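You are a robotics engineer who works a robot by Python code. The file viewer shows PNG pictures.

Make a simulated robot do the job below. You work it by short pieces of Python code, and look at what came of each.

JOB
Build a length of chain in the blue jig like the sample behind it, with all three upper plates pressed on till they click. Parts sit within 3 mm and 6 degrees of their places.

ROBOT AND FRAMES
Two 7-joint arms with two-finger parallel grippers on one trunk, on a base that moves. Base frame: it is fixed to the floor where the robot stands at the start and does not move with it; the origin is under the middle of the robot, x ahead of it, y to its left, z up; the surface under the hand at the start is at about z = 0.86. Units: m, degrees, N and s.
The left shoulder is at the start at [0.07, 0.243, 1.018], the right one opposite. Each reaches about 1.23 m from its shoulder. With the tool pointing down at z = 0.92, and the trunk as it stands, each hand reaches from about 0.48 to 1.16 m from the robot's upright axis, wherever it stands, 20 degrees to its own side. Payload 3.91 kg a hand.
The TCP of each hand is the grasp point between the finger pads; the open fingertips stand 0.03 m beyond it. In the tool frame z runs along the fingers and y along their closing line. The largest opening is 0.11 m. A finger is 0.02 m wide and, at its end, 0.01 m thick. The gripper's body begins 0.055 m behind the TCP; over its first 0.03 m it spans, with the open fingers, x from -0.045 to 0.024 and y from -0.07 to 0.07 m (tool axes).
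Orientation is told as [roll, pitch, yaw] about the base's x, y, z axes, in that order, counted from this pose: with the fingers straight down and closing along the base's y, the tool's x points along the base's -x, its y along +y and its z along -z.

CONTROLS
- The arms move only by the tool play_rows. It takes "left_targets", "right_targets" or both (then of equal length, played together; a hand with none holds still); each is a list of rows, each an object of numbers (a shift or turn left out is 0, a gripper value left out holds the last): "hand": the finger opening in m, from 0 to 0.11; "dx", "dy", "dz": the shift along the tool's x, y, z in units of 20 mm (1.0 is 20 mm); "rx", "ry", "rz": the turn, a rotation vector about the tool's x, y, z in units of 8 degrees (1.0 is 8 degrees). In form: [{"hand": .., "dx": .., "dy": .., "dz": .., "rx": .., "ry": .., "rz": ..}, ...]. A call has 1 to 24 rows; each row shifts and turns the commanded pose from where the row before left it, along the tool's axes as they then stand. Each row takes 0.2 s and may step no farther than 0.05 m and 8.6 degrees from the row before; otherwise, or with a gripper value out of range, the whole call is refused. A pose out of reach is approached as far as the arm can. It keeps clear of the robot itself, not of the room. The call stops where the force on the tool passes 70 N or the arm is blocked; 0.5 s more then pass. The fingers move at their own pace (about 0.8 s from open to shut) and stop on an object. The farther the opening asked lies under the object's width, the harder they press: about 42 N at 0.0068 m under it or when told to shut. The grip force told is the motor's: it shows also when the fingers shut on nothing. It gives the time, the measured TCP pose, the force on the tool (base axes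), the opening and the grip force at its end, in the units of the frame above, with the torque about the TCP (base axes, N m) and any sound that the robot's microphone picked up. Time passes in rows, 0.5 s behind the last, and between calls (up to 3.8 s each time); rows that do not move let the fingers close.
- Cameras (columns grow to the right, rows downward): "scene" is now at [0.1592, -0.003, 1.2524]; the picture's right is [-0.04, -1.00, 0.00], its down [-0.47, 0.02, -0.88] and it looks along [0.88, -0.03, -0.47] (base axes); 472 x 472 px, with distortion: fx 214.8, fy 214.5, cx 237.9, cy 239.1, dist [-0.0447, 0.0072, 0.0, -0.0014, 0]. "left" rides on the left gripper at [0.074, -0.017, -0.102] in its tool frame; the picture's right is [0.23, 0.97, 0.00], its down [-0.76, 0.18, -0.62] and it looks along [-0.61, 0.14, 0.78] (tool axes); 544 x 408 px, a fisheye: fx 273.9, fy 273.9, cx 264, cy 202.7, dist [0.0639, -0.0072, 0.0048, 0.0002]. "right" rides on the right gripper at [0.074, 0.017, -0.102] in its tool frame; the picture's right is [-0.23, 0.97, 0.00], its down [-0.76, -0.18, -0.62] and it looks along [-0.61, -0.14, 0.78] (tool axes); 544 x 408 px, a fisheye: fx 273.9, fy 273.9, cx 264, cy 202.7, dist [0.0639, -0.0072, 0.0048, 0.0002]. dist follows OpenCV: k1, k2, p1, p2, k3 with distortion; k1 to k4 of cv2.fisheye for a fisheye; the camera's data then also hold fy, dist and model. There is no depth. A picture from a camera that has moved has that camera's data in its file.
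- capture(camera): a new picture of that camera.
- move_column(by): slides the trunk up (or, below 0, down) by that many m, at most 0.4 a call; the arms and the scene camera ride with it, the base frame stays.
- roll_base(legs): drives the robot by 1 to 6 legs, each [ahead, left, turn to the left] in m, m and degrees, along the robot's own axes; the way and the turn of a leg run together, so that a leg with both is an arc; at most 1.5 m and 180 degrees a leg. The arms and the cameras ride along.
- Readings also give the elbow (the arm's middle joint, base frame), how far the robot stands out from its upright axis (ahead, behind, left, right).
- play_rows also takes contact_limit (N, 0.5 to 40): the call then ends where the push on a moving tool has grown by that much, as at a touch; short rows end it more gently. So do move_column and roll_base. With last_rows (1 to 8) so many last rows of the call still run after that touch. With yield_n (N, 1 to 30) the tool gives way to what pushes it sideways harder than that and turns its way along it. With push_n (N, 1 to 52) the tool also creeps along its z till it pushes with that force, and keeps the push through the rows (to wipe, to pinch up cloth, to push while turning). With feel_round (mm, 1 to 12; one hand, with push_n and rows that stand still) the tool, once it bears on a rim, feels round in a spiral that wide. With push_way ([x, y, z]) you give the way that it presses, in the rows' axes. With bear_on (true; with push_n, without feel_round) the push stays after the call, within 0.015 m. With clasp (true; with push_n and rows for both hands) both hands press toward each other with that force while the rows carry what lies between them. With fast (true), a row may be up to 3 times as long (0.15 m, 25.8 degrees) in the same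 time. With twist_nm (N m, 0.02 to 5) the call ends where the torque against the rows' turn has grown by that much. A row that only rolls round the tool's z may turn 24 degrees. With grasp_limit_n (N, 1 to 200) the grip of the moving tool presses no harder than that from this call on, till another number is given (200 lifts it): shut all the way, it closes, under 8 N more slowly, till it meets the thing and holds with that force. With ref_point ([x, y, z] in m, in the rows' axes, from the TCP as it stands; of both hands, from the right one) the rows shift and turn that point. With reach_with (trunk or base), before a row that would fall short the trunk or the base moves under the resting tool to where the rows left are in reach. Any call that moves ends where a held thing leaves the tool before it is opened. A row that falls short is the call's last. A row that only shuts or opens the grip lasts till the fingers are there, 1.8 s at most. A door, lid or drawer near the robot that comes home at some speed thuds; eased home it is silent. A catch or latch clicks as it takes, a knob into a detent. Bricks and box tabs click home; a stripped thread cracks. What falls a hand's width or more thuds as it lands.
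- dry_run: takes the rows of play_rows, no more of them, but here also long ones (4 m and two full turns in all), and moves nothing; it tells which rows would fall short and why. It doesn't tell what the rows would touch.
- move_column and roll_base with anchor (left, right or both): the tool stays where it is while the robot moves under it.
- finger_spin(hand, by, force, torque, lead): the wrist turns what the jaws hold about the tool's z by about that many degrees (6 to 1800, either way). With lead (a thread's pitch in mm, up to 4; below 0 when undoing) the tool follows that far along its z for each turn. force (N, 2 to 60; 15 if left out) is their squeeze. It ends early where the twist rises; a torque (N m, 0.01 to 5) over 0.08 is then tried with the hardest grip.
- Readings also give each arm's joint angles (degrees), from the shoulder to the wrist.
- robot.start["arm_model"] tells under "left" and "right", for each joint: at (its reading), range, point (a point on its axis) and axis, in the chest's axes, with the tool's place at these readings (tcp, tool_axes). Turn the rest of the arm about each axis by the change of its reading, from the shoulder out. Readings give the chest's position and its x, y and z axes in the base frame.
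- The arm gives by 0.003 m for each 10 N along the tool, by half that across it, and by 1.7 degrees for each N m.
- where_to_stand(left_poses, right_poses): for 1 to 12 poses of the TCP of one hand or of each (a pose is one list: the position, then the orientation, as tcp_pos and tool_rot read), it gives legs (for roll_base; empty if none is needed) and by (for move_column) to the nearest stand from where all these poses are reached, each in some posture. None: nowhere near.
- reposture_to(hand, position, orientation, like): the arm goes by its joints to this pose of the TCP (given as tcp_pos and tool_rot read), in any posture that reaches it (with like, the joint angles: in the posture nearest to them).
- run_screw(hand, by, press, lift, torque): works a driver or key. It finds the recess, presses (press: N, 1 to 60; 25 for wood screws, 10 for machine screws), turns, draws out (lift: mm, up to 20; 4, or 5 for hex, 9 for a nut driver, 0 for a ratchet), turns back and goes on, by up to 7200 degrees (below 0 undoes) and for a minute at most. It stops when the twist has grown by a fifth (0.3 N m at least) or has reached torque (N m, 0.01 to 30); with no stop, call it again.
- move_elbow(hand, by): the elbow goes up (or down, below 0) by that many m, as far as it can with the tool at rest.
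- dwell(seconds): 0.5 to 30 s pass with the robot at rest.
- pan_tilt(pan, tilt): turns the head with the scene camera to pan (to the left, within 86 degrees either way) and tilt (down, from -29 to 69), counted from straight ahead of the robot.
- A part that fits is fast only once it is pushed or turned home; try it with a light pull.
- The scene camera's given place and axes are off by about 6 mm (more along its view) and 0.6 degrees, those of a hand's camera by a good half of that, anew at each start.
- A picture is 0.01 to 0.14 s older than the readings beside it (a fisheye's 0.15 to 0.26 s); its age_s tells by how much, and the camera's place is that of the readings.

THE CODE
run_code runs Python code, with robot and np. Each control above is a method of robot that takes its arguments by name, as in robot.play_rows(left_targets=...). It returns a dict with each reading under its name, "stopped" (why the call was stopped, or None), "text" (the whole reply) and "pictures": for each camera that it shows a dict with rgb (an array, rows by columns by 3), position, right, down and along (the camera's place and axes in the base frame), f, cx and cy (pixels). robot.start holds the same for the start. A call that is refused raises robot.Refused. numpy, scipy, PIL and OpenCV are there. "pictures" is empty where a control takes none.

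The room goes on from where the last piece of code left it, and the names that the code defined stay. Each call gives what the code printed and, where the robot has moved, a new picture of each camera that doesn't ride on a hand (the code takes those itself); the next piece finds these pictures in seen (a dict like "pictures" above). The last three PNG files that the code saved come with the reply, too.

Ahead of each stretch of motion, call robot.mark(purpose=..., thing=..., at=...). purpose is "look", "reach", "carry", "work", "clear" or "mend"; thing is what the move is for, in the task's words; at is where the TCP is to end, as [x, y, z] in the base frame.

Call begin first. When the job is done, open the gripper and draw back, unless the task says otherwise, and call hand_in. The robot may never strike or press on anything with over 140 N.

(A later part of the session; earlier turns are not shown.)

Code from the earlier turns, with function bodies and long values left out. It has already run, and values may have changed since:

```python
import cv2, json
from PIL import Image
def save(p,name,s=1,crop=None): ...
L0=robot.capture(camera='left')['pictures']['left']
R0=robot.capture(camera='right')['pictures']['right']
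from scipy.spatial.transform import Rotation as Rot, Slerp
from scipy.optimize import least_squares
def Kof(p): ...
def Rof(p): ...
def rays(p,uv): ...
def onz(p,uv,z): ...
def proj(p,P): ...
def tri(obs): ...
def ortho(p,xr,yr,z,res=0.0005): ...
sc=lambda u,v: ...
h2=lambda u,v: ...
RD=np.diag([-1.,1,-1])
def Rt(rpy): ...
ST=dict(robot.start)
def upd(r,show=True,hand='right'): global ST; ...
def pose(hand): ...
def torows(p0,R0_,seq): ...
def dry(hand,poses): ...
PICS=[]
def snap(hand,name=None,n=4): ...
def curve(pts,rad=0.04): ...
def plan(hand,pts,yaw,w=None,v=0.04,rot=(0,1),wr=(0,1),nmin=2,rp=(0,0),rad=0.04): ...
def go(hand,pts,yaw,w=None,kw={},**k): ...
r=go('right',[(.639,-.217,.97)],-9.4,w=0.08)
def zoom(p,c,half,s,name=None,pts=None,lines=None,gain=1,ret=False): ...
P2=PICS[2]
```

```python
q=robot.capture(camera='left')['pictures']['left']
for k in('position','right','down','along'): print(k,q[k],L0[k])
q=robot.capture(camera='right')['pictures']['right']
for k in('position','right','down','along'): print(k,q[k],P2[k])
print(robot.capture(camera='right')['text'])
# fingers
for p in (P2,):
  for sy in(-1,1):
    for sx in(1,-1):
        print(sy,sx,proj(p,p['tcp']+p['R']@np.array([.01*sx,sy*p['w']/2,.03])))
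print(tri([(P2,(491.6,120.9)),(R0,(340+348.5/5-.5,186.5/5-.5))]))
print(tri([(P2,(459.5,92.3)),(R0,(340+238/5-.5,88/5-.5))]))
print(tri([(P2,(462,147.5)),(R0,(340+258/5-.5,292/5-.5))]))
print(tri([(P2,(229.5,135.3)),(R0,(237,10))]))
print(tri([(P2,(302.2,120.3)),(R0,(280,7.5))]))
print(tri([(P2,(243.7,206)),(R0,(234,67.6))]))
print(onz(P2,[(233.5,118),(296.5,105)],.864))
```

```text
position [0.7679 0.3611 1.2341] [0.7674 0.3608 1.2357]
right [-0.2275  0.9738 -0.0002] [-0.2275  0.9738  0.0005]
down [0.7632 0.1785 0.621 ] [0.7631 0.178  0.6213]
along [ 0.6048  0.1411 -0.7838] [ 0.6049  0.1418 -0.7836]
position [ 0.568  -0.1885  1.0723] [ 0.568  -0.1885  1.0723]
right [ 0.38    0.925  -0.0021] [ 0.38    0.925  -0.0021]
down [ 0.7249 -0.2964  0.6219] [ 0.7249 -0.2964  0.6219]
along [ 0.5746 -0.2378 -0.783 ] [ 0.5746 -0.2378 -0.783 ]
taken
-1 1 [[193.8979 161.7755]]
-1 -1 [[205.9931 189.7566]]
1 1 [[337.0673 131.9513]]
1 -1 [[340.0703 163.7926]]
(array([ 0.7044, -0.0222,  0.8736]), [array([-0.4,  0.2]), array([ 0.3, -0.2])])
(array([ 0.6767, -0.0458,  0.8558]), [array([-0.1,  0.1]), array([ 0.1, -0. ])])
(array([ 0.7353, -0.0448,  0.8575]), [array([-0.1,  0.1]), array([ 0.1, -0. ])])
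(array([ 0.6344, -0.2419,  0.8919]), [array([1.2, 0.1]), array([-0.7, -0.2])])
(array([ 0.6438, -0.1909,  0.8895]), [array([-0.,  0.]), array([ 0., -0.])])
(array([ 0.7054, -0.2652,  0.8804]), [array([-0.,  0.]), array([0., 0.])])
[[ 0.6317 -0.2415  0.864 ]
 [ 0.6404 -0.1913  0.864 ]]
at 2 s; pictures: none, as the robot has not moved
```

```python
def nomcam(hand):
    s=1 if hand=='right' else -1
    M=np.array([[-0.2275*s,-0.7622,-0.6060],[0.9738,-0.1780*s,-0.1416*s],[0,-0.6223,0.7828]])
    u,_,v=np.linalg.svd(M); return np.array([.074,.017*s,-.102]),u@v
CAM={h:nomcam(h) for h in('left','right')}
EST={'right':[np.array([.639,-.2167,.9702]),Rt([0,0,-9.3]),0.0004**2],'left':[np.array([.8415,.3772,1.1332]),Rt([0,0.05,0]),0.0004**2]}
def pose(hand): return EST[hand][0].copy(),EST[hand][1].copy()
def fuse(hand,p,R,var=0.0006**2):
    e=EST[hand]; k=e[2]/(e[2]+var)
    e[0]=e[0]+k*(p-e[0]); e[1]=e[1]@Rot.from_rotvec(k*Rot.from_matrix(e[1].T@R).as_rotvec()).as_matrix(); e[2]*=(1-k)
def upd(r,hand='right'):
    for k,v in r.items():
        if k!='pictures': ST[k]=v
    print('t',r.get('clock'),'stop:',r.get('stopped'),'| pos',r.get(hand+'_tcp_pos'),'rot',r.get(hand+'_tool_rot'),'F',r.get(hand+'_wrist_force'),'M',r.get(hand+'_moment'),'w',r.get(hand+'_grip_width'),'g',r.get(hand+'_grip_force'))
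    for l in r['text'].strip().split('\n'):
        if l.split(':')[0] not in robot.start and 'joints allow' not in l: print('    >',l)
def play(hand,rows,contact=False,**kw):
    r=robot.play_rows(**{hand+'_targets':rows},**kw); upd(r,hand)
    p,R=pose(hand); L=0
    for w in rows:
        d=np.array([w.get(k,0) for k in('dx','dy','dz')])*.02; p=p+R@d; L+=np.linalg.norm(d)
        R=R@Rot.from_rotvec(np.array([w.get(k,0) for k in('rx','ry','rz')])*8.,degrees=True).as_matrix()
    m=np.array(r[hand+'_tcp_pos']); err=m-p
    var=EST[hand][2]+(0.00015+min(L,.2)*.002)**2
    if r['stopped'] or contact or 'push_n' in kw or np.abs(err).max()>.0028: var=1.
    EST[hand]=[p,R,var]; fuse(hand,m,Rt(r[hand+'_tool_rot'])); FRESH[hand]=True
    print('    meas-pred mm',np.round(err*1000,1),'est',EST[hand][0])
    return r
FRESH={'left':False,'right':False}
def go(hand,pts,yaw,w=None,kw={},**k):
    rows=plan(hand,pts,yaw,w,**k)
    for i in range(0,len(rows),24):
        r=play(hand,rows[i:i+24],**kw)
        if r['stopped']: break
    return r
def setcam(p):
    c,C=CAM[p['hand']]; p['position']=p['tcp']+p['R']@c; M=p['R']@C
    p['right'],p['down'],p['along']=M.T
def snap(hand,name=None,n=4):
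    ps=[robot.capture(camera=hand)['pictures'][hand] for i in range(n)]
    p=dict(ps[-1]); p['rgb']=np.round(np.mean([q['rgb'].astype(float) for q in ps],0)).astype(np.uint8)
    p['hand']=hand
    if hand!='scene':
        c,C=nomcam(hand); R=Rof(p)@C.T; t=p['position']-R@c
        if FRESH[hand]: fuse(hand,t,R); FRESH[hand]=False
        p['tcp'],p['R']=pose(hand); p['w']=ST[hand+'_grip_width']; p['tcp0'],p['R0']=pose(hand); setcam(p)
        print('pic',len(PICS),'tcp',p['tcp'],'rpy',rpy(p['R']),'camtcp',t)
    p['id']=len(PICS); PICS.append(p)
    if name: save(p,name,2)
    return p
def rpy(R): return np.round(Rot.from_matrix(R@RD).as_euler('xyz',degrees=True),2)
R0['tcp']=np.array([.7206,-.228,1.1492]);R0['R']=Rt([0,0.05,0]);L0['tcp'],L0['R']=pose('left');P2['tcp'],P2['R']=pose('right')
for p in PICS: p['tcp0'],p['R0']=p['tcp'].copy(),p['R'].copy(); setcam(p)
b=onz(P2,[(233.5,118),(296.5,105)],.860); print(b,b.mean(0),np.degrees(np.arctan2(-(b[1]-b[0])[0],(b[1]-b[0])[1])))
c=b.mean(0)
robot.mark(purpose='reach',thing='pin plate',at=[c[0],c[1],.899])
r=go('right',[(c[0],c[1]+.0005,.899)],-9.8,v=.025)
p=snap('right','r.png')
zoom(p,(262,170),(105,65),6,'a.png')
```

```text
[[ 0.6338 -0.2417  0.86  ]
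 [ 0.6428 -0.1906  0.86  ]] [ 0.6383 -0.2162  0.86  ] -10.0040557623917
t 4.3 stop: None | pos [0.6376, -0.2162, 0.8999] rot [0.0, 0.3, -9.6] F [0.1, -0.4, -0.8] M [-0.01, -0.03, -0.04] w 0.0801 g 0.0
    meas-pred mm [-0.7 -0.5  0.9] est [ 0.638  -0.2159  0.8994]
pic 3 tcp [ 0.6377 -0.2159  0.8997] rpy [-0.01  0.11 -9.68] camtcp [ 0.637  -0.216   0.9004]
a.png origin 157 105 scale 6
at 4 s; pictures: scene, r.png, a.png
```

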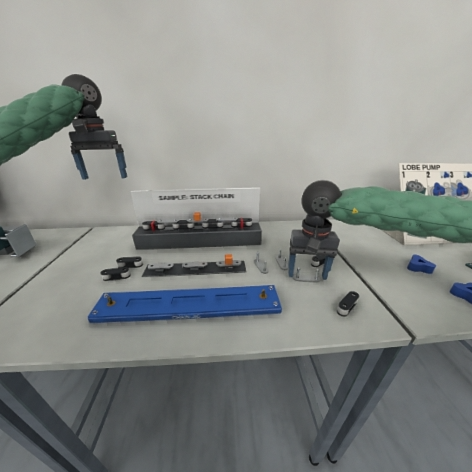

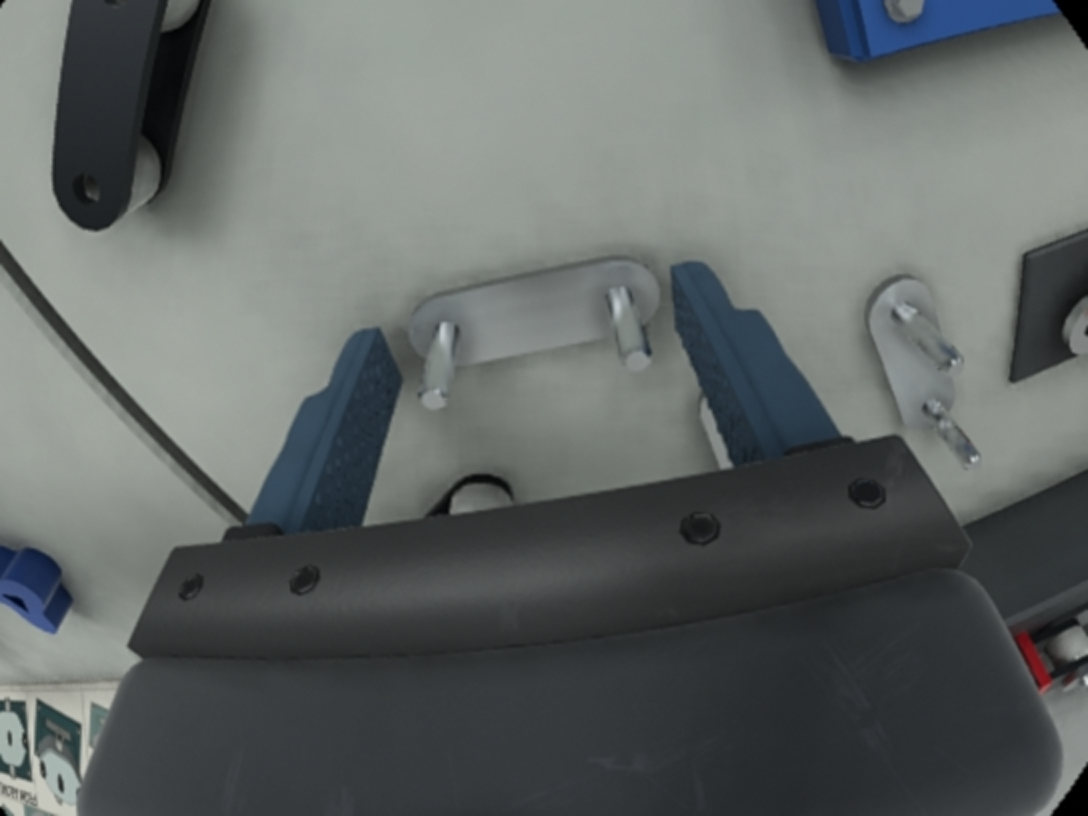

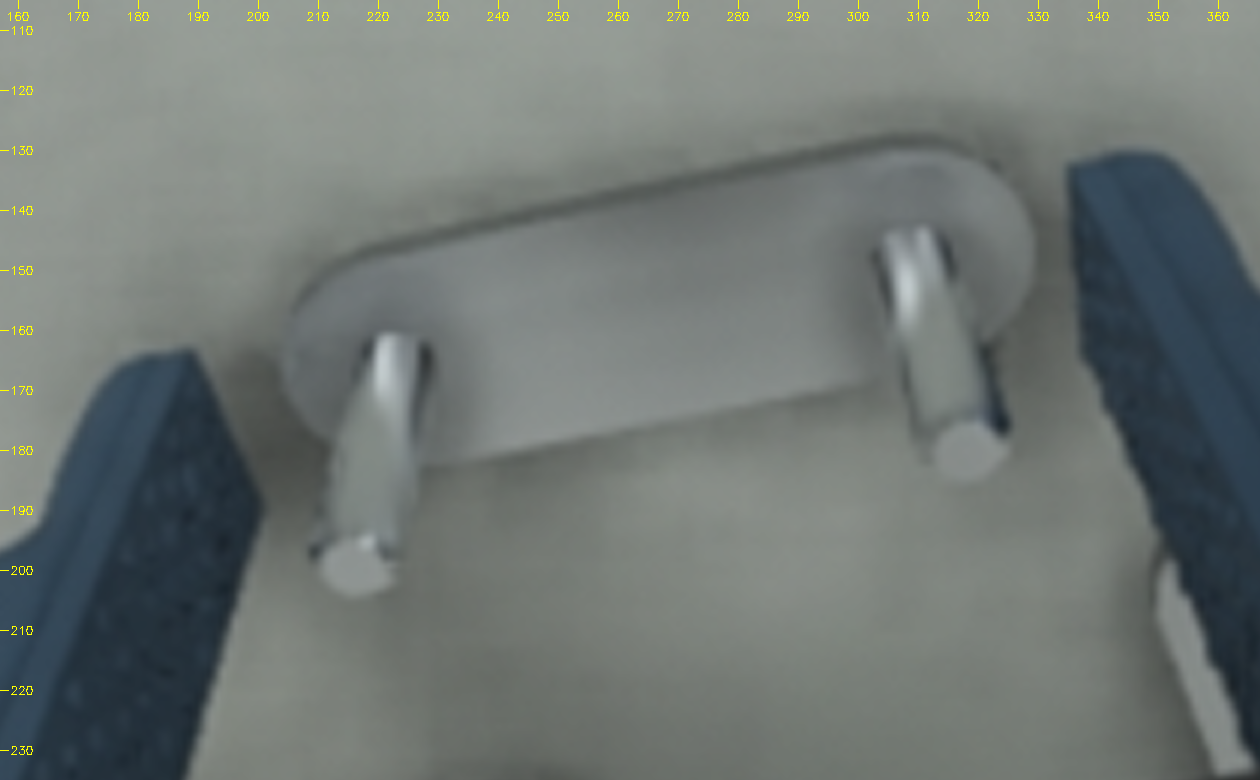

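```python
P3=PICS[3]
def intool(p,X): return (np.array(X)-p['tcp'])@p['R']
for o in ([(P2,(229.5,135.3)),(P3,(216.5,199.7))],[(P2,(302.2,120.3)),(P3,(318.6,180.3))],[(P2,(233.5,118)),(P3,(223.3,165))],[(P2,(296.5,105)),(P3,(309,147.5))]):
    X,e=tri(o); print(X,e,intool(P3,X))
zoom(P3,(480,170),(64,70),7,'a.png')
a=zoom(R0,(170,185),(25,25),10,ret=True);b=zoom(R0,(370,145),(25,25),10,ret=True)
c=zoom(L0,(160,140),(25,25),10,ret=True);d=zoom(L0,(358,180),(25,25),10,ret=True)
Image.fromarray(np.vstack([np.hstack([a,b]),np.hstack([c,d])])).save('b.png')
a=zoom(P2,(106,58),(25,25),10,ret=True,gain=1.6);b=zoom(P3,(45,92),(25,25),10,ret=True,gain=1.6)
c=zoom(P2,(385,20),(25,25),10,ret=True);d=zoom(P3,(435,20),(25,25),10,ret=True)
Image.fromarray(np.vstack([np.hstack([a,b]),np.hstack([c,d])])).save('c.png')
```

```text
[ 0.6332 -0.24    0.8971] [array([0.7, 0.2]), array([-1.1, -0.2])] [ 0.0004 -0.0245  0.0026]
[ 0.641  -0.1903  0.8983] [array([-0.3,  0.1]), array([ 0.4, -0.1])] [0.001  0.0258 0.0014]
[ 0.6325 -0.2401  0.865 ] [array([0.5, 0.1]), array([-0.7, -0.2])] [ 0.001  -0.0247  0.0347]
[ 0.6409 -0.1905  0.8655] [array([ 0.1, -0. ]), array([-0.1,  0. ])] [0.0011 0.0256 0.0342]
a.png origin 416 100 scale 7
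at 4 s; pictures: a.png, b.png, c.png
```

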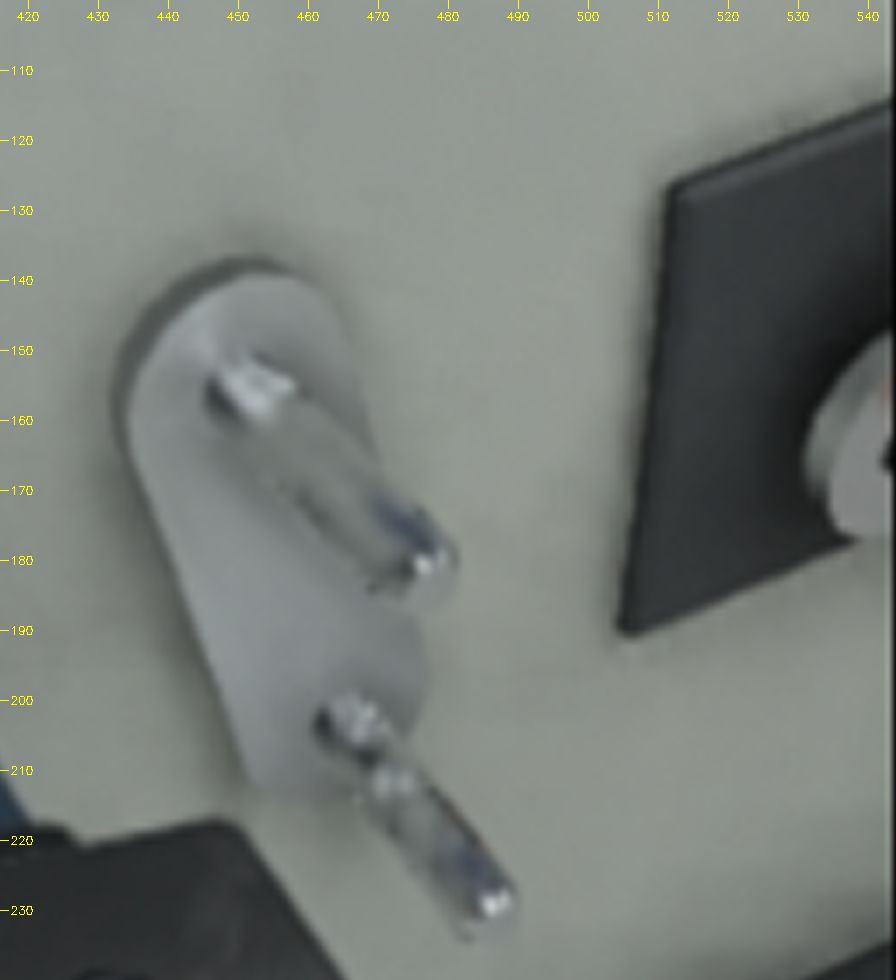

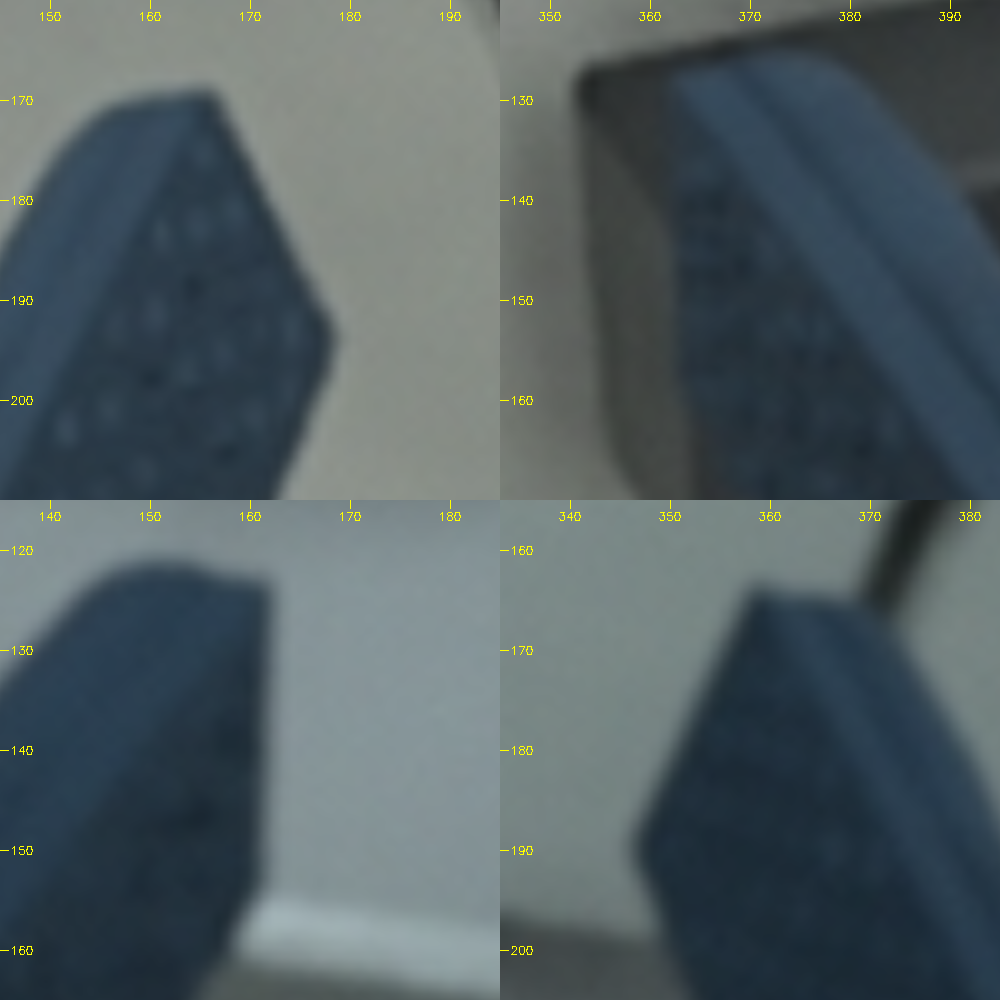

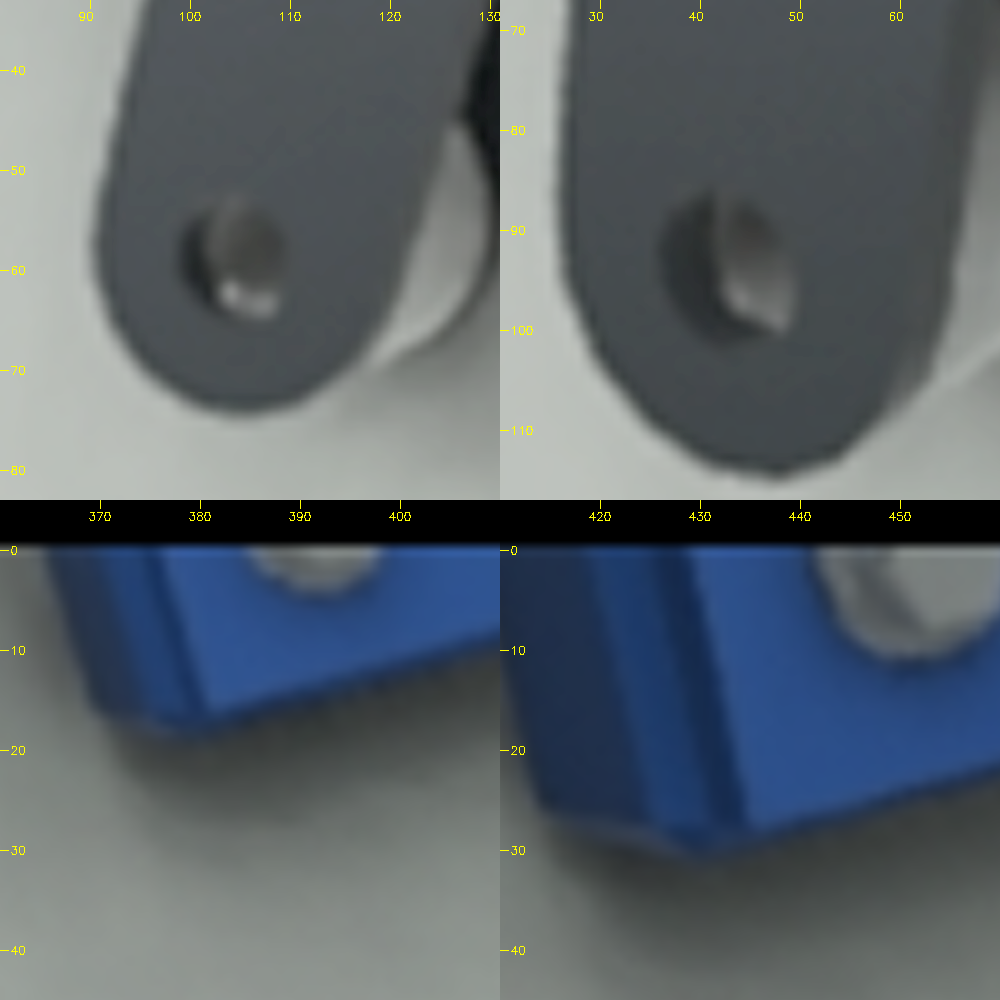

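```python
OBS={}; FO=[]; CONS=[]
def ob(pid,**k):
    for n,uv in k.items(): OBS.setdefault(n,{})[pid]=np.array(uv,float)
ob(0,u3r=(409.2,36.8),mat1=(387.3,17.3),mat2=(391.1,57.9),Ct1=(237,10),Ct2=(280,7.5),l2a=(234,67.6))
ob(2,u3r=(491.6,120.9),mat1=(459.8,92.7),mat2=(462,147.5),Ct1=(229.5,135.3),Ct2=(302.2,120.3),Cb1=(233.5,118),Cb2=(296.5,105),l2a=(243.7,206),l1b=(104.5,58.9),jc=(381,16.2))
ob(3,mat1=(513.5,128.8),mat2=(506.2,191),Ct1=(216.5,199.7),Ct2=(318.6,180.3),Cb1=(223.3,165),Cb2=(309,147.5),l1b=(43,93.7),jc=(435,27.7))
FO+=[(2,1,-1,(189.3,163)),(2,-1,-1,(201,189.7)),(2,1,1,(335,132.3)),(2,-1,1,(337.2,163.7)),(0,1,-1,(166.4,168.7)),(0,-1,-1,(179,194.2)),(0,1,1,(362,127.5)),(0,-1,1,(362.8,158.5)),
     (1,1,-1,(162.3,123)),(1,-1,-1,(161.3,154.3)),(1,1,1,(358,163.3)),(1,-1,1,(346.2,189.7))]
FP=np.array([.01,0,.03]); LM={}
def ba(verbose=True,sp=.0005,sr=.12):
    global FP
    names=[n for n in OBS if len(OBS[n])>=2]; pids=sorted({i for n in names for i in OBS[n]})
    X0=[tri([(PICS[i],uv) for i,uv in OBS[n].items()])[0] for n in names]
    x0=np.r_[np.zeros(12),[10,0,30],np.zeros(6*len(pids)),np.ravel(X0)*1000]
    byp={i:[(j,OBS[n][i]) for j,n in enumerate(names) if i in OBS[n]] for i in pids}
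    def f(x,rep=False):
        res=[]
        for j,h in enumerate(('right','left')):
            c,C=nomcam(h); d=x[6*j:6*j+6]; CAM[h]=(c+d[:3]/1000,Rot.from_rotvec(d[3:],degrees=True).as_matrix()@C); res+=[d[:3]/2.2,d[3:]/.3]
        fp=x[12:15]; res.append((fp-[10,0,30])/[.5,.8,.4])
        for p in PICS:
            if p['hand']=='scene': continue
            if p['id'] in byp:
                j=pids.index(p['id']); d=x[15+6*j:21+6*j]; p['tcp']=p['tcp0']+d[:3]/1000; p['R']=Rot.from_rotvec(d[3:],degrees=True).as_matrix()@p['R0']; res+=[d[:3]/1000/sp,d[3:]/sr]
            setcam(p)
        X=x[15+6*len(pids):].reshape(-1,3)/1000
        for i in pids:
            e=proj(PICS[i],X[[j for j,_ in byp[i]]])-np.array([uv for _,uv in byp[i]]); res.append(e.ravel()/.4)
            if rep:
                for (j,_),ee in zip(byp[i],e):
                    if np.abs(ee).max()>.8: print('big',i,names[j],ee)
        for i,sx,sy,uv in FO:
            p=PICS[i]; e=proj(p,p['tcp']+p['R']@np.array([sx*fp[0]/1000,sy*(p['w']/2+fp[1]/1000),fp[2]/1000]))[0]-uv; res.append(e/.6)
            if rep and np.abs(e).max()>.8: print('finger',i,sx,sy,e)
        D=dict(zip(names,X))
        for c in CONS: res.append(np.atleast_1d(c(D)))
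        if rep: LM.update(D)
        return np.concatenate(res)
    s=least_squares(f,x0,loss='soft_l1',f_scale=2); f(s.x,True); FP=s.x[12:15]/1000
    sd=np.sqrt(np.diag(np.linalg.inv(s.jac.T@s.jac)))
    print('cost',s.cost,'n',len(s.fun)-len(x0)); print('camR',s.x[:6],sd[:6]); print('camL',s.x[6:12],sd[6:12]); print('fing',s.x[12:15])
    if verbose:
        for j,i in enumerate(pids): print(' pic',i,np.round(s.x[15+6*j:21+6*j],2))
        for j,n in enumerate(names): print(' ',n,LM[n],np.round(sd[15+6*len(pids)+3*j:][:3],1))
ba()
for n in('Ct1','Ct2','Cb1','Cb2'): print(n,intool(P3,LM[n]))
```

```text
cost 8.098085185131927 n 42
camR [ 0.3248  0.3875  0.6454 -0.0672 -0.1485 -0.0281] [0.7834 0.6338 1.1571 0.1812 0.1892 0.1652]
camL [-1.6591  1.8325 -0.8219 -0.1334 -0.0635  0.0848] [0.8844 0.8753 1.1149 0.2644 0.2842 0.189 ]
fing [ 9.642   0.5594 30.0063]
 pic 0 [-0.02  0.03  0.01  0.   -0.    0.01]
 pic 2 [ 0.5  -0.07 -0.02 -0.   -0.03  0.  ]
 pic 3 [-0.47  0.04  0.01  0.    0.   -0.02]
  u3r [ 0.7039 -0.0237  0.8773] [1.3 1.3 2.1]
  mat1 [ 0.6769 -0.0473  0.8606] [1.2 1.1 1.9]
  mat2 [ 0.7345 -0.0456  0.8611] [1.4 1.  1.9]
  Ct1 [ 0.6348 -0.2404  0.8939] [0.9 0.6 1.6]
  Ct2 [ 0.6438 -0.19    0.8933] [1.  0.5 1.7]
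  l2a [ 0.7051 -0.2632  0.8827] [1.2 0.8 1.9]
  Cb1 [ 0.6346 -0.241   0.86  ] [1.3 1.  2.8]
  Cb2 [ 0.644  -0.19    0.8587] [1.5 0.5 3. ]
  l1b [ 0.5451 -0.3007  0.8803] [0.9 1.6 2.4]
  jc [ 0.5958 -0.1129  0.8746] [0.9 1.2 2.6]
Ct1 [-0.0017 -0.0246  0.0057]
Ct2 [-0.0021  0.0267  0.0064]
Cb1 [-0.0017 -0.0252  0.0397]
Cb2 [-0.0024  0.0266  0.041 ]
at 4 s; pictures: none, as the robot has not moved
```

```python
r=play('right',[dict(dx=-.0016/.02,dy=.001/.02,dz=.002/.02,hand=.066),dict(hand=0.0)],grasp_limit_n=25)
p=snap('right')
zoom(p,(262,170),(105,65),6,'a.png')
```

```text
t 5.6 stop: None | pos [0.6383, -0.2144, 0.8981] rot [-0.2, 0.0, -9.6] F [-0.8, -0.7, 0.0] M [0.01, -0.02, -0.02] w 0.058 g 23.7
    meas-pred mm [-1.2  0.8  0.4] est [ 0.6392 -0.215   0.8978]
pic 4 tcp [ 0.6392 -0.2148  0.8978] rpy [-0.12  0.05 -9.64] camtcp [ 0.6394 -0.2142  0.8979]
a.png origin 157 105 scale 6
at 6 s; pictures: scene, a.png
```

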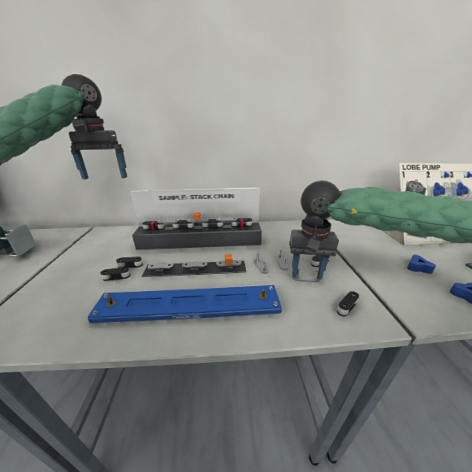

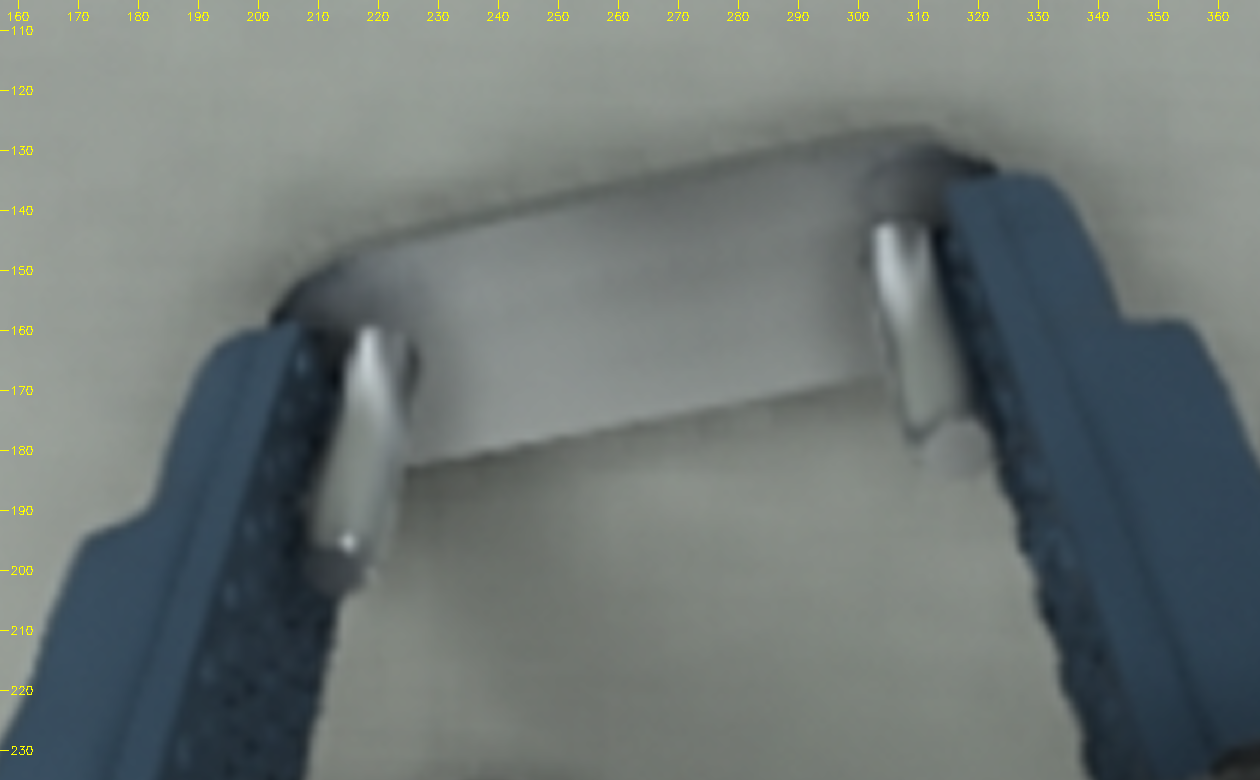

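```python
robot.mark(purpose='carry',thing='pin plate',at=[.547,.209,.913])
p0,_=pose('right')
r=go('right',[(p0[0],p0[1],.975),(.547,.209,.975)],1.8,rot=(.1,1))
p=snap('right','r.png')
save(ortho(p,(.49,.62),(-.12,.33),.8746,0.0003),'o.png')
```

```text
t 9.2 stop: None | pos [0.5475, 0.2095, 0.9761] rot [0.3, 0.1, 1.6] F [-0.6, -0.5, -1.0] M [0.0, 0.02, -0.02] w 0.058 g 23.7
    meas-pred mm [0.5 0.5 1.1] est [0.5473 0.2093 0.9756]
pic 5 tcp [0.5475 0.2091 0.9756] rpy [0.19 0.02 1.65] camtcp [0.5481 0.2089 0.9757]
at 9 s; pictures: scene, r.png, o.png
```

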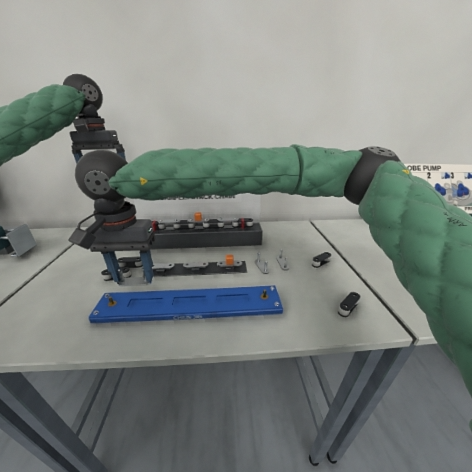

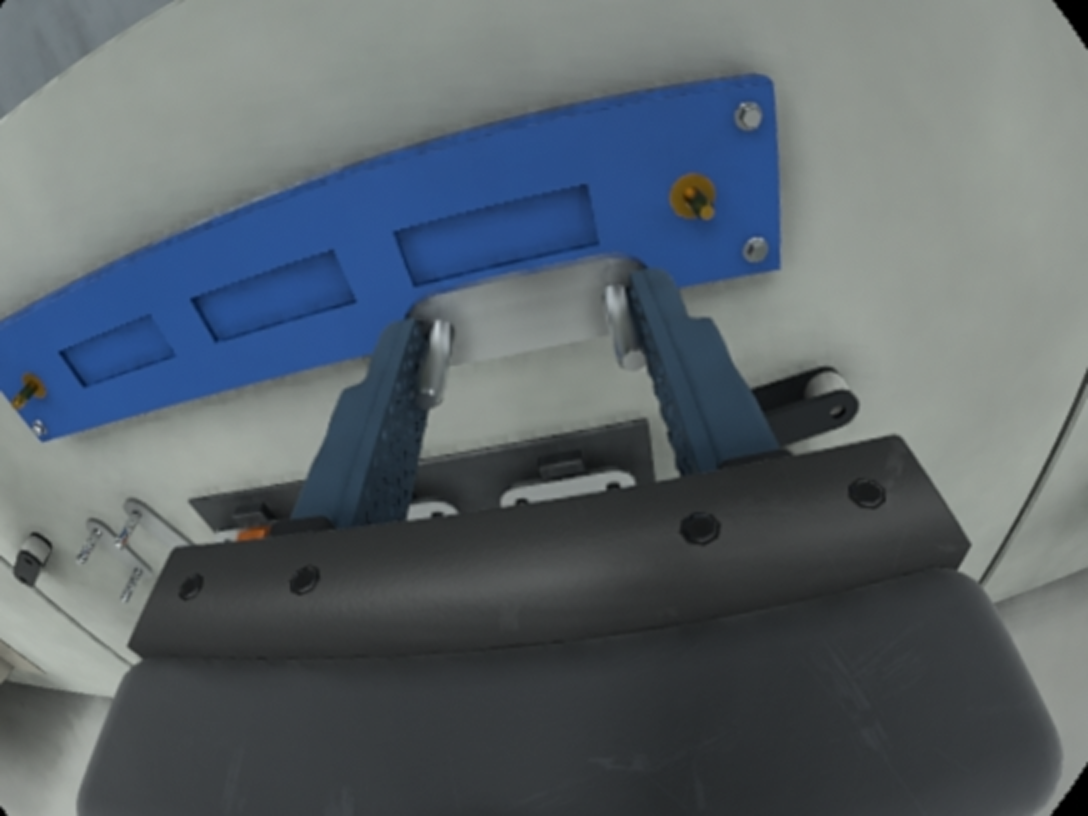

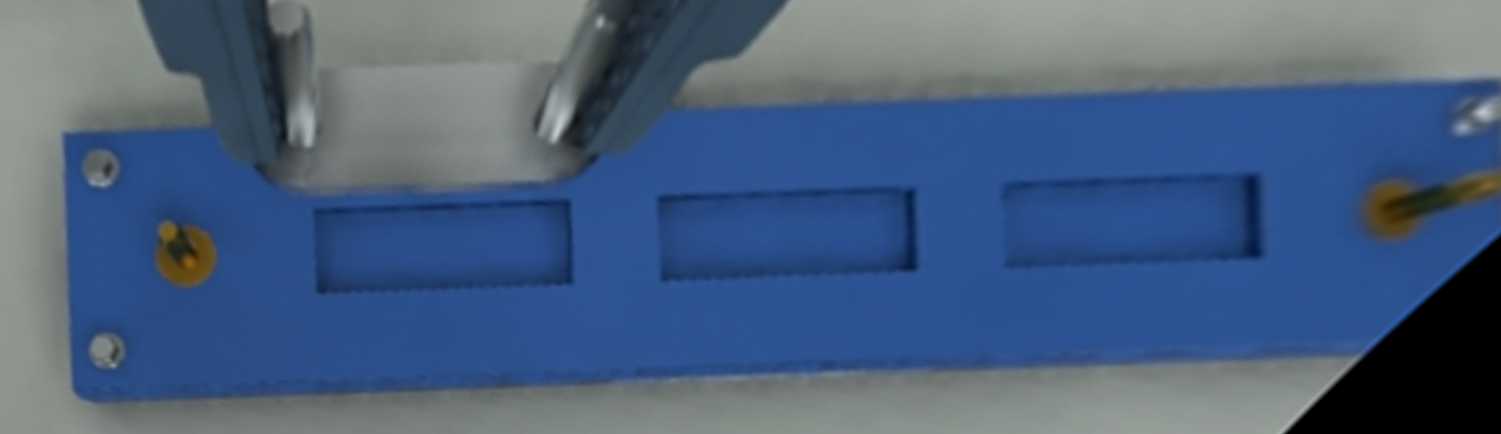

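```python
P5=PICS[5]
zoom(P5,(300,120),(110,70),6,'a.png',gain=1.3)
zoom(P5,(95,195),(95,80),7,'b.png',gain=1.3)
def lortho(p,c,yaw,hw=(.05,.025),res=.0001,grid=.005,gain=1,R=None):
    # picture: right = link axis (-tool y at that yaw), up = forward
    if R is None: R=Rot.from_euler('z',yaw,degrees=True).as_matrix()
    a=np.arange(-hw[0],hw[0],res); b=np.arange(-hw[1],hw[1],res); A,B=np.meshgrid(a,b)
    P=np.array(c)+np.c_[-B.ravel(),-A.ravel(),np.zeros(A.size)]@R.T
    uv=proj(p,P).astype(np.float32)
    im=cv2.remap(p['rgb'],uv[:,0].reshape(A.shape),uv[:,1].reshape(A.shape),cv2.INTER_CUBIC)
    if gain!=1: im=(255*(im/255.)**(1/gain)).astype(np.uint8)
    H,W=im.shape[:2]
    if grid:
        for i in range(-40,41):
            for j in range(-20,21):
                cv2.circle(im,(int(round(W/2+i*grid/res)),int(round(H/2+j*grid/res))),1,(255,255,0) if (i==0 or j==0) else (255,80,80),-1)
    return im
c=(LM['Cb1']+LM['Cb2'])/2
Image.fromarray(np.vstack([lortho(P3,c,-10),lortho(P2,c,-10)])).save('c.png')
```

```text
a.png origin 190 50 scale 6
b.png origin 0 115 scale 7
at 9 s; pictures: a.png, b.png, c.png
```

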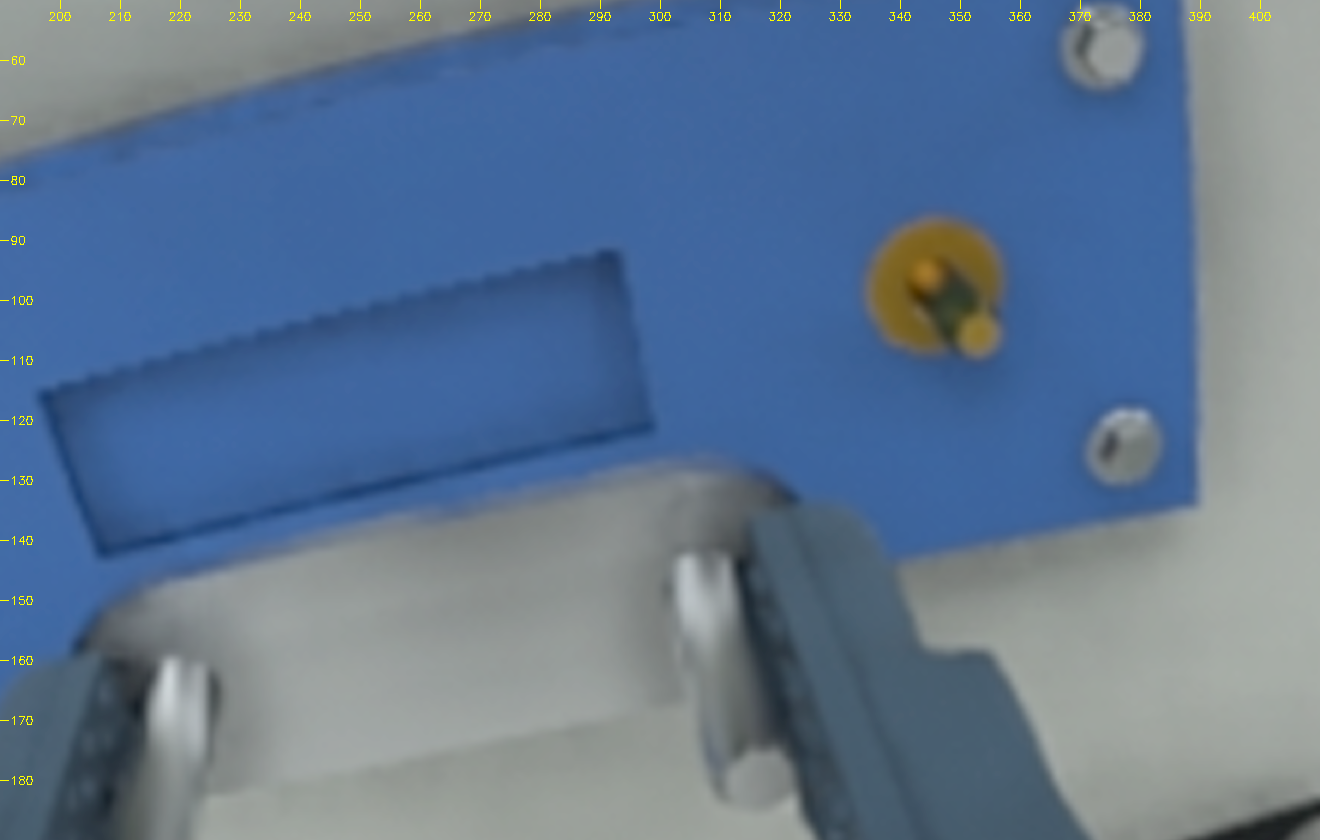

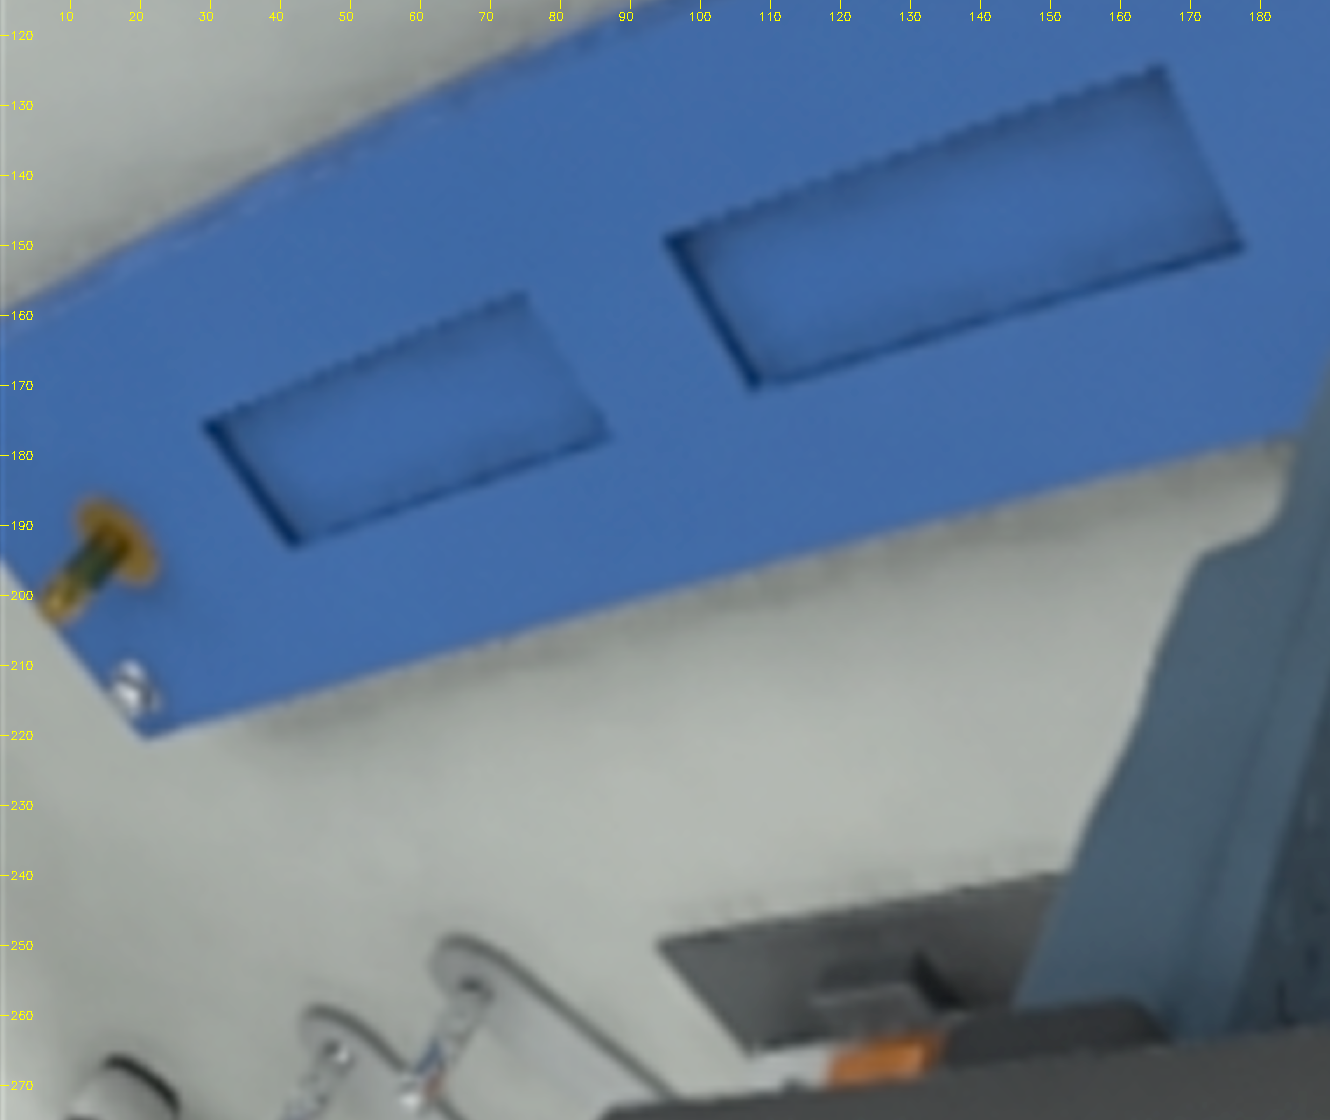

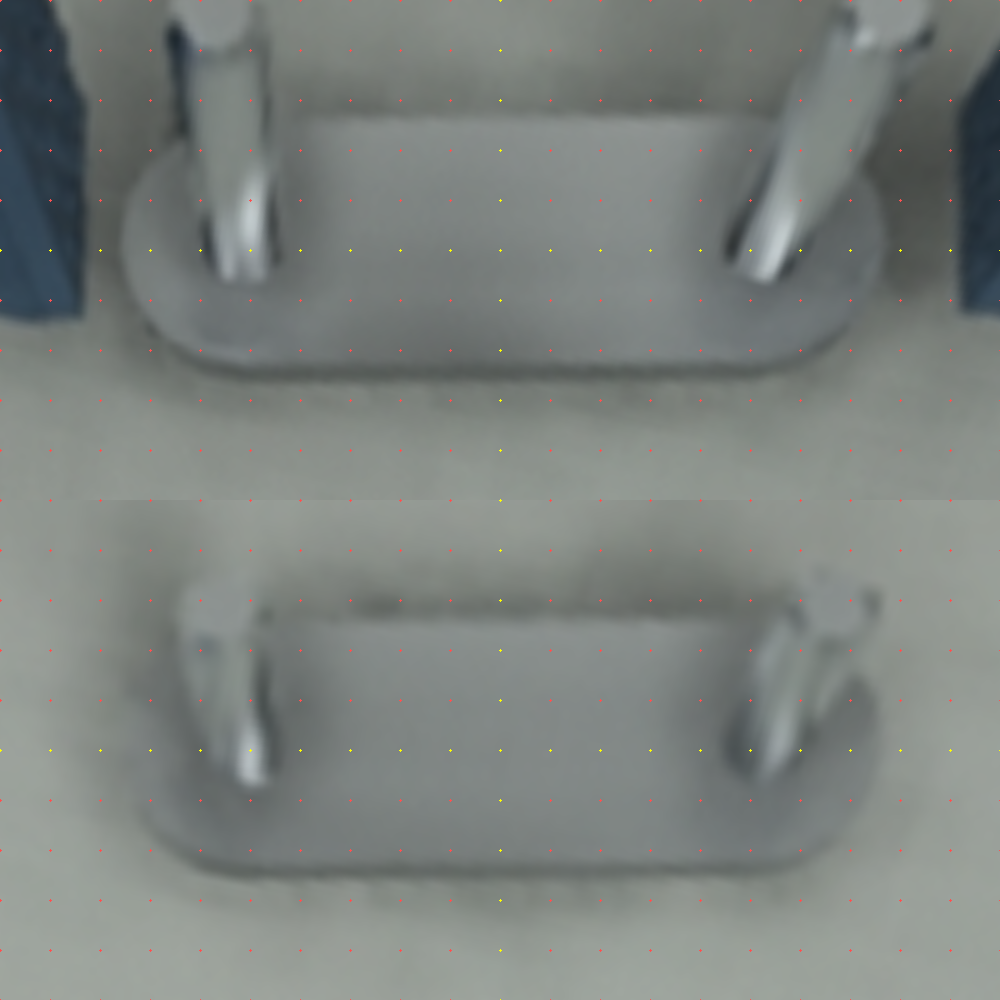

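```python
# corners: a near-left, b near-right, c far-right, d far-left
ob(5,p1a=(293.6,91.2),p1b=(196.2,115.3),p1c=(206.5,143.1),p1d=(299.2,122),p2a=(166.5,124),p2b=(94.7,149),p2c=(107.4,171.2),p2d=(178,150.8),
   p3a=(75,156.4),p3b=(28.7,175.5),p3c=(41.8,193.7),p3d=(87.6,177.7),jc=(20.7,220.8),mat1=(93.7,250.2),pLb=(345.7,97.5),pLt=(353,105.9),pRb=(16.6,192.3),jd=(389.7,134.3))
FO+=[(4,1,-1,(207,158.3)),(4,1,1,(314.6,135.8))]
PITCH=.0508
def c_flat(D):
    z=np.array([D[n][2] for n in D if n in('jc','jd') or (n[0]=='p' and n[1] in '123')]); return (z-z.mean())/.0001
def c_pitch(D):
    d=[np.linalg.norm(D[a]-D[b]) for a,b in PAIRS if a in D and b in D]
    d+=[np.linalg.norm(D['p%d%s'%(i,k)]-D['p%d%s'%(i+1,k)])/2 for i in(1,2) for k in 'abcd' if 'p%d%s'%(i,k) in D and 'p%d%s'%(i+1,k) in D]
    d=np.array(d); global PEST; PEST=d.mean()
    return np.r_[(d-d.mean())/.0001,[(D[a][2]-D[b][2])/.0002 for a,b in PAIRS if a in D and b in D]]
PAIRS=[('Ct1','Ct2'),('Cb1','Cb2')]
VERT=[('Ct1','Cb1'),('Ct2','Cb2'),('pLb','pLt'),('pRb','pRt')]
def c_vert(D): return np.ravel([(D[a]-D[b])[:2]/.0001 for a,b in VERT if a in D and b in D])
CONS[:]=[c_flat,c_pitch,c_vert]
ba(); print(PEST)
for z in(LM['jc'][2],.878):
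    Q={n:onz(P5,OBS[n][5],z) for n in OBS if n[0]=='p' and 5 in OBS[n]}
    C=np.array([np.mean([Q['p%d%s'%(i,k)] for k in 'abcd'],0) for i in(1,2,3)])
    print(C,Q['pLb'],Q['pRb'],np.linalg.norm(C[0]-C[2])/4,np.degrees(np.arctan2(-(C[0]-C[2])[0],(C[0]-C[2])[1])))
for n in('Ct1','Ct2','Cb1','Cb2'): print(n,intool(PICS[4],LM[n]))
```

```text
cost 12.769679358513825 n 59
camR [ 0.6886 -0.0094  0.2753 -0.174  -0.2007 -0.1558] [0.7178 0.4544 1.058  0.1364 0.1819 0.1104]
camL [-1.4188  1.7822 -1.2061 -0.1342 -0.0686  0.0846] [0.8388 0.8747 1.0125 0.2642 0.284  0.1888]
fing [ 9.6998  0.7376 30.0306]
 pic 0 [-0.17 -0.03 -0.07 -0.03  0.04  0.04]
 pic 2 [ 0.45 -0.18 -0.13 -0.01 -0.05  0.03]
 pic 3 [-0.37  0.11  0.13  0.04  0.01 -0.03]
 pic 5 [ 0.1   0.1   0.07  0.01 -0.04  0.02]
  u3r [ 0.7029 -0.0238  0.8785] [1.1 1.2 1.9]
  mat1 [ 0.6759 -0.0478  0.8622] [0.8 0.8 1.3]
  mat2 [ 0.7334 -0.0457  0.8626] [1.1 1.  1.5]
  Ct1 [ 0.6346 -0.2405  0.8944] [0.8 0.6 1.4]
  Ct2 [ 0.6432 -0.1899  0.8944] [0.8 0.4 1.4]
  l2a [ 0.7048 -0.2629  0.8833] [1.1 0.7 1.8]
  Cb1 [ 0.6346 -0.2406  0.8606] [0.8 0.6 1.6]
  Cb2 [ 0.6432 -0.1899  0.8606] [0.8 0.4 1.6]
  l1b [ 0.5452 -0.3008  0.8805] [0.8 1.6 2.3]
  jc [ 0.5949 -0.1143  0.878 ] [0.7 0.7 1.4]
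0.051398806204581045
[[ 0.5451  0.1979  0.878 ]
 [ 0.5491  0.0963  0.878 ]
 [ 0.5533 -0.0051  0.878 ]] [0.5421 0.2739 0.878 ] [ 0.5564 -0.0819  0.878 ] 0.05079681212564575 2.3080265561363844
[[ 0.5451  0.1979  0.878 ]
 [ 0.5491  0.0963  0.878 ]
 [ 0.5533 -0.0051  0.878 ]] [0.5421 0.2739 0.878 ] [ 0.5564 -0.0819  0.878 ] 0.05080006895486865 2.308026556136366
Ct1 [ 0.0002 -0.0261  0.0035]
Ct2 [0.0002 0.0253 0.0034]
Cb1 [ 0.0002 -0.0261  0.0372]
Cb2 [0.0002 0.0253 0.0372]
at 9 s; pictures: none, as the robot has not moved
```

```python
def c_pitch(D):
    d=[np.linalg.norm(D[a]-D[b]) for a,b in PAIRS if a in D and b in D]
    d+=[np.linalg.norm(D['p%d%s'%(i,k)]-D['p%d%s'%(i+1,k)])/2 for i in(1,2) for k in 'abcd' if 'p%d%s'%(i,k) in D and 'p%d%s'%(i+1,k) in D]
    d=np.array(d); global PEST; PEST=d.mean()
    return np.r_[(d-PITCH)/.0001,[(D[a][2]-D[b][2])/.0002 for a,b in PAIRS if a in D and b in D]]
CONS[:]=[c_flat,c_pitch,c_vert]
ba()
z=LM['jc'][2]
Q={n:onz(P5,OBS[n][5],z) for n in OBS if n[0]=='p' and 5 in OBS[n]}
C=np.array([np.mean([Q['p%d%s'%(i,k)] for k in 'abcd'],0) for i in(1,2,3)])
JY=np.degrees(np.arctan2(-(C[0]-C[2])[0],(C[0]-C[2])[1]));print(C,JY)
off=intool(PICS[4],(LM['Cb1']+LM['Cb2'])/2);print(off)
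# held plate in its own plane
ch=P5['tcp']+P5['R']@np.array([0,0,off[2]])
Image.fromarray(lortho(P5,ch,0,R=P5['R']@RD)).save('c.png')
r=go('right',[(C[0][0],C[0][1],.922)],JY+.1,v=.02)
p=snap('right','r.png')
Image.fromarray(np.vstack([lortho(p,C[0],JY),lortho(p,C[0]*[1,1,0]+[0,0,p['tcp'][2]-off[2]],JY)])).save('a.png')
```

```text
cost 14.020157475355253 n 59
camR [ 0.5718  0.0389  0.21   -0.1593 -0.1494 -0.1486] [0.7112 0.4512 1.0571 0.1354 0.1777 0.1101]
camL [-1.4166  1.7807 -1.2116 -0.1343 -0.068   0.0846] [0.8387 0.8747 1.0124 0.2642 0.284  0.1888]
fing [ 9.6973  0.7412 30.0329]
 pic 0 [-0.29  0.04 -0.15 -0.03  0.06 -0.  ]
 pic 2 [ 0.49 -0.18 -0.25  0.01 -0.06  0.04]
 pic 3 [-0.29  0.08  0.29  0.03  0.01  0.  ]
 pic 5 [ 0.12  0.06  0.12 -0.01 -0.05  0.02]
  u3r [ 0.7027 -0.024   0.8787] [1.1 1.2 1.9]
  mat1 [ 0.6757 -0.0479  0.8624] [0.8 0.8 1.3]
  mat2 [ 0.7331 -0.046   0.8629] [1.1 0.9 1.5]
  Ct1 [ 0.6341 -0.24    0.8956] [0.7 0.4 1.2]
  Ct2 [ 0.6426 -0.1899  0.8956] [0.7 0.4 1.2]
  l2a [ 0.7043 -0.2627  0.8838] [1.  0.7 1.8]
  Cb1 [ 0.6341 -0.24    0.8621] [0.7 0.4 1.3]
  Cb2 [ 0.6426 -0.1899  0.8621] [0.7 0.4 1.3]
  l1b [ 0.5454 -0.3001  0.8816] [0.8 1.5 2.2]
  jc [ 0.5949 -0.1144  0.8783] [0.7 0.7 1.4]
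[[ 0.545   0.1978  0.8783]
 [ 0.549   0.0963  0.8783]
 [ 0.5532 -0.0051  0.8783]] 2.3152634689528147
[ 0.0008 -0.0002  0.0357]
t 10.7 stop: None | pos [0.5467, 0.1967, 0.9206] rot [0.1, 0.1, 2.5] F [-0.3, 0.1, -0.4] M [0.01, 0.02, 0.04] w 0.058 g 24.1
    meas-pred mm [ 1.7 -1.1 -1.4] est [0.5456 0.1974 0.9215]
pic 6 tcp [0.5456 0.1977 0.9214] rpy [0.08 0.02 2.49] camtcp [0.5455 0.1984 0.9209]
at 11 s; pictures: scene, c.png, r.png, a.png
```

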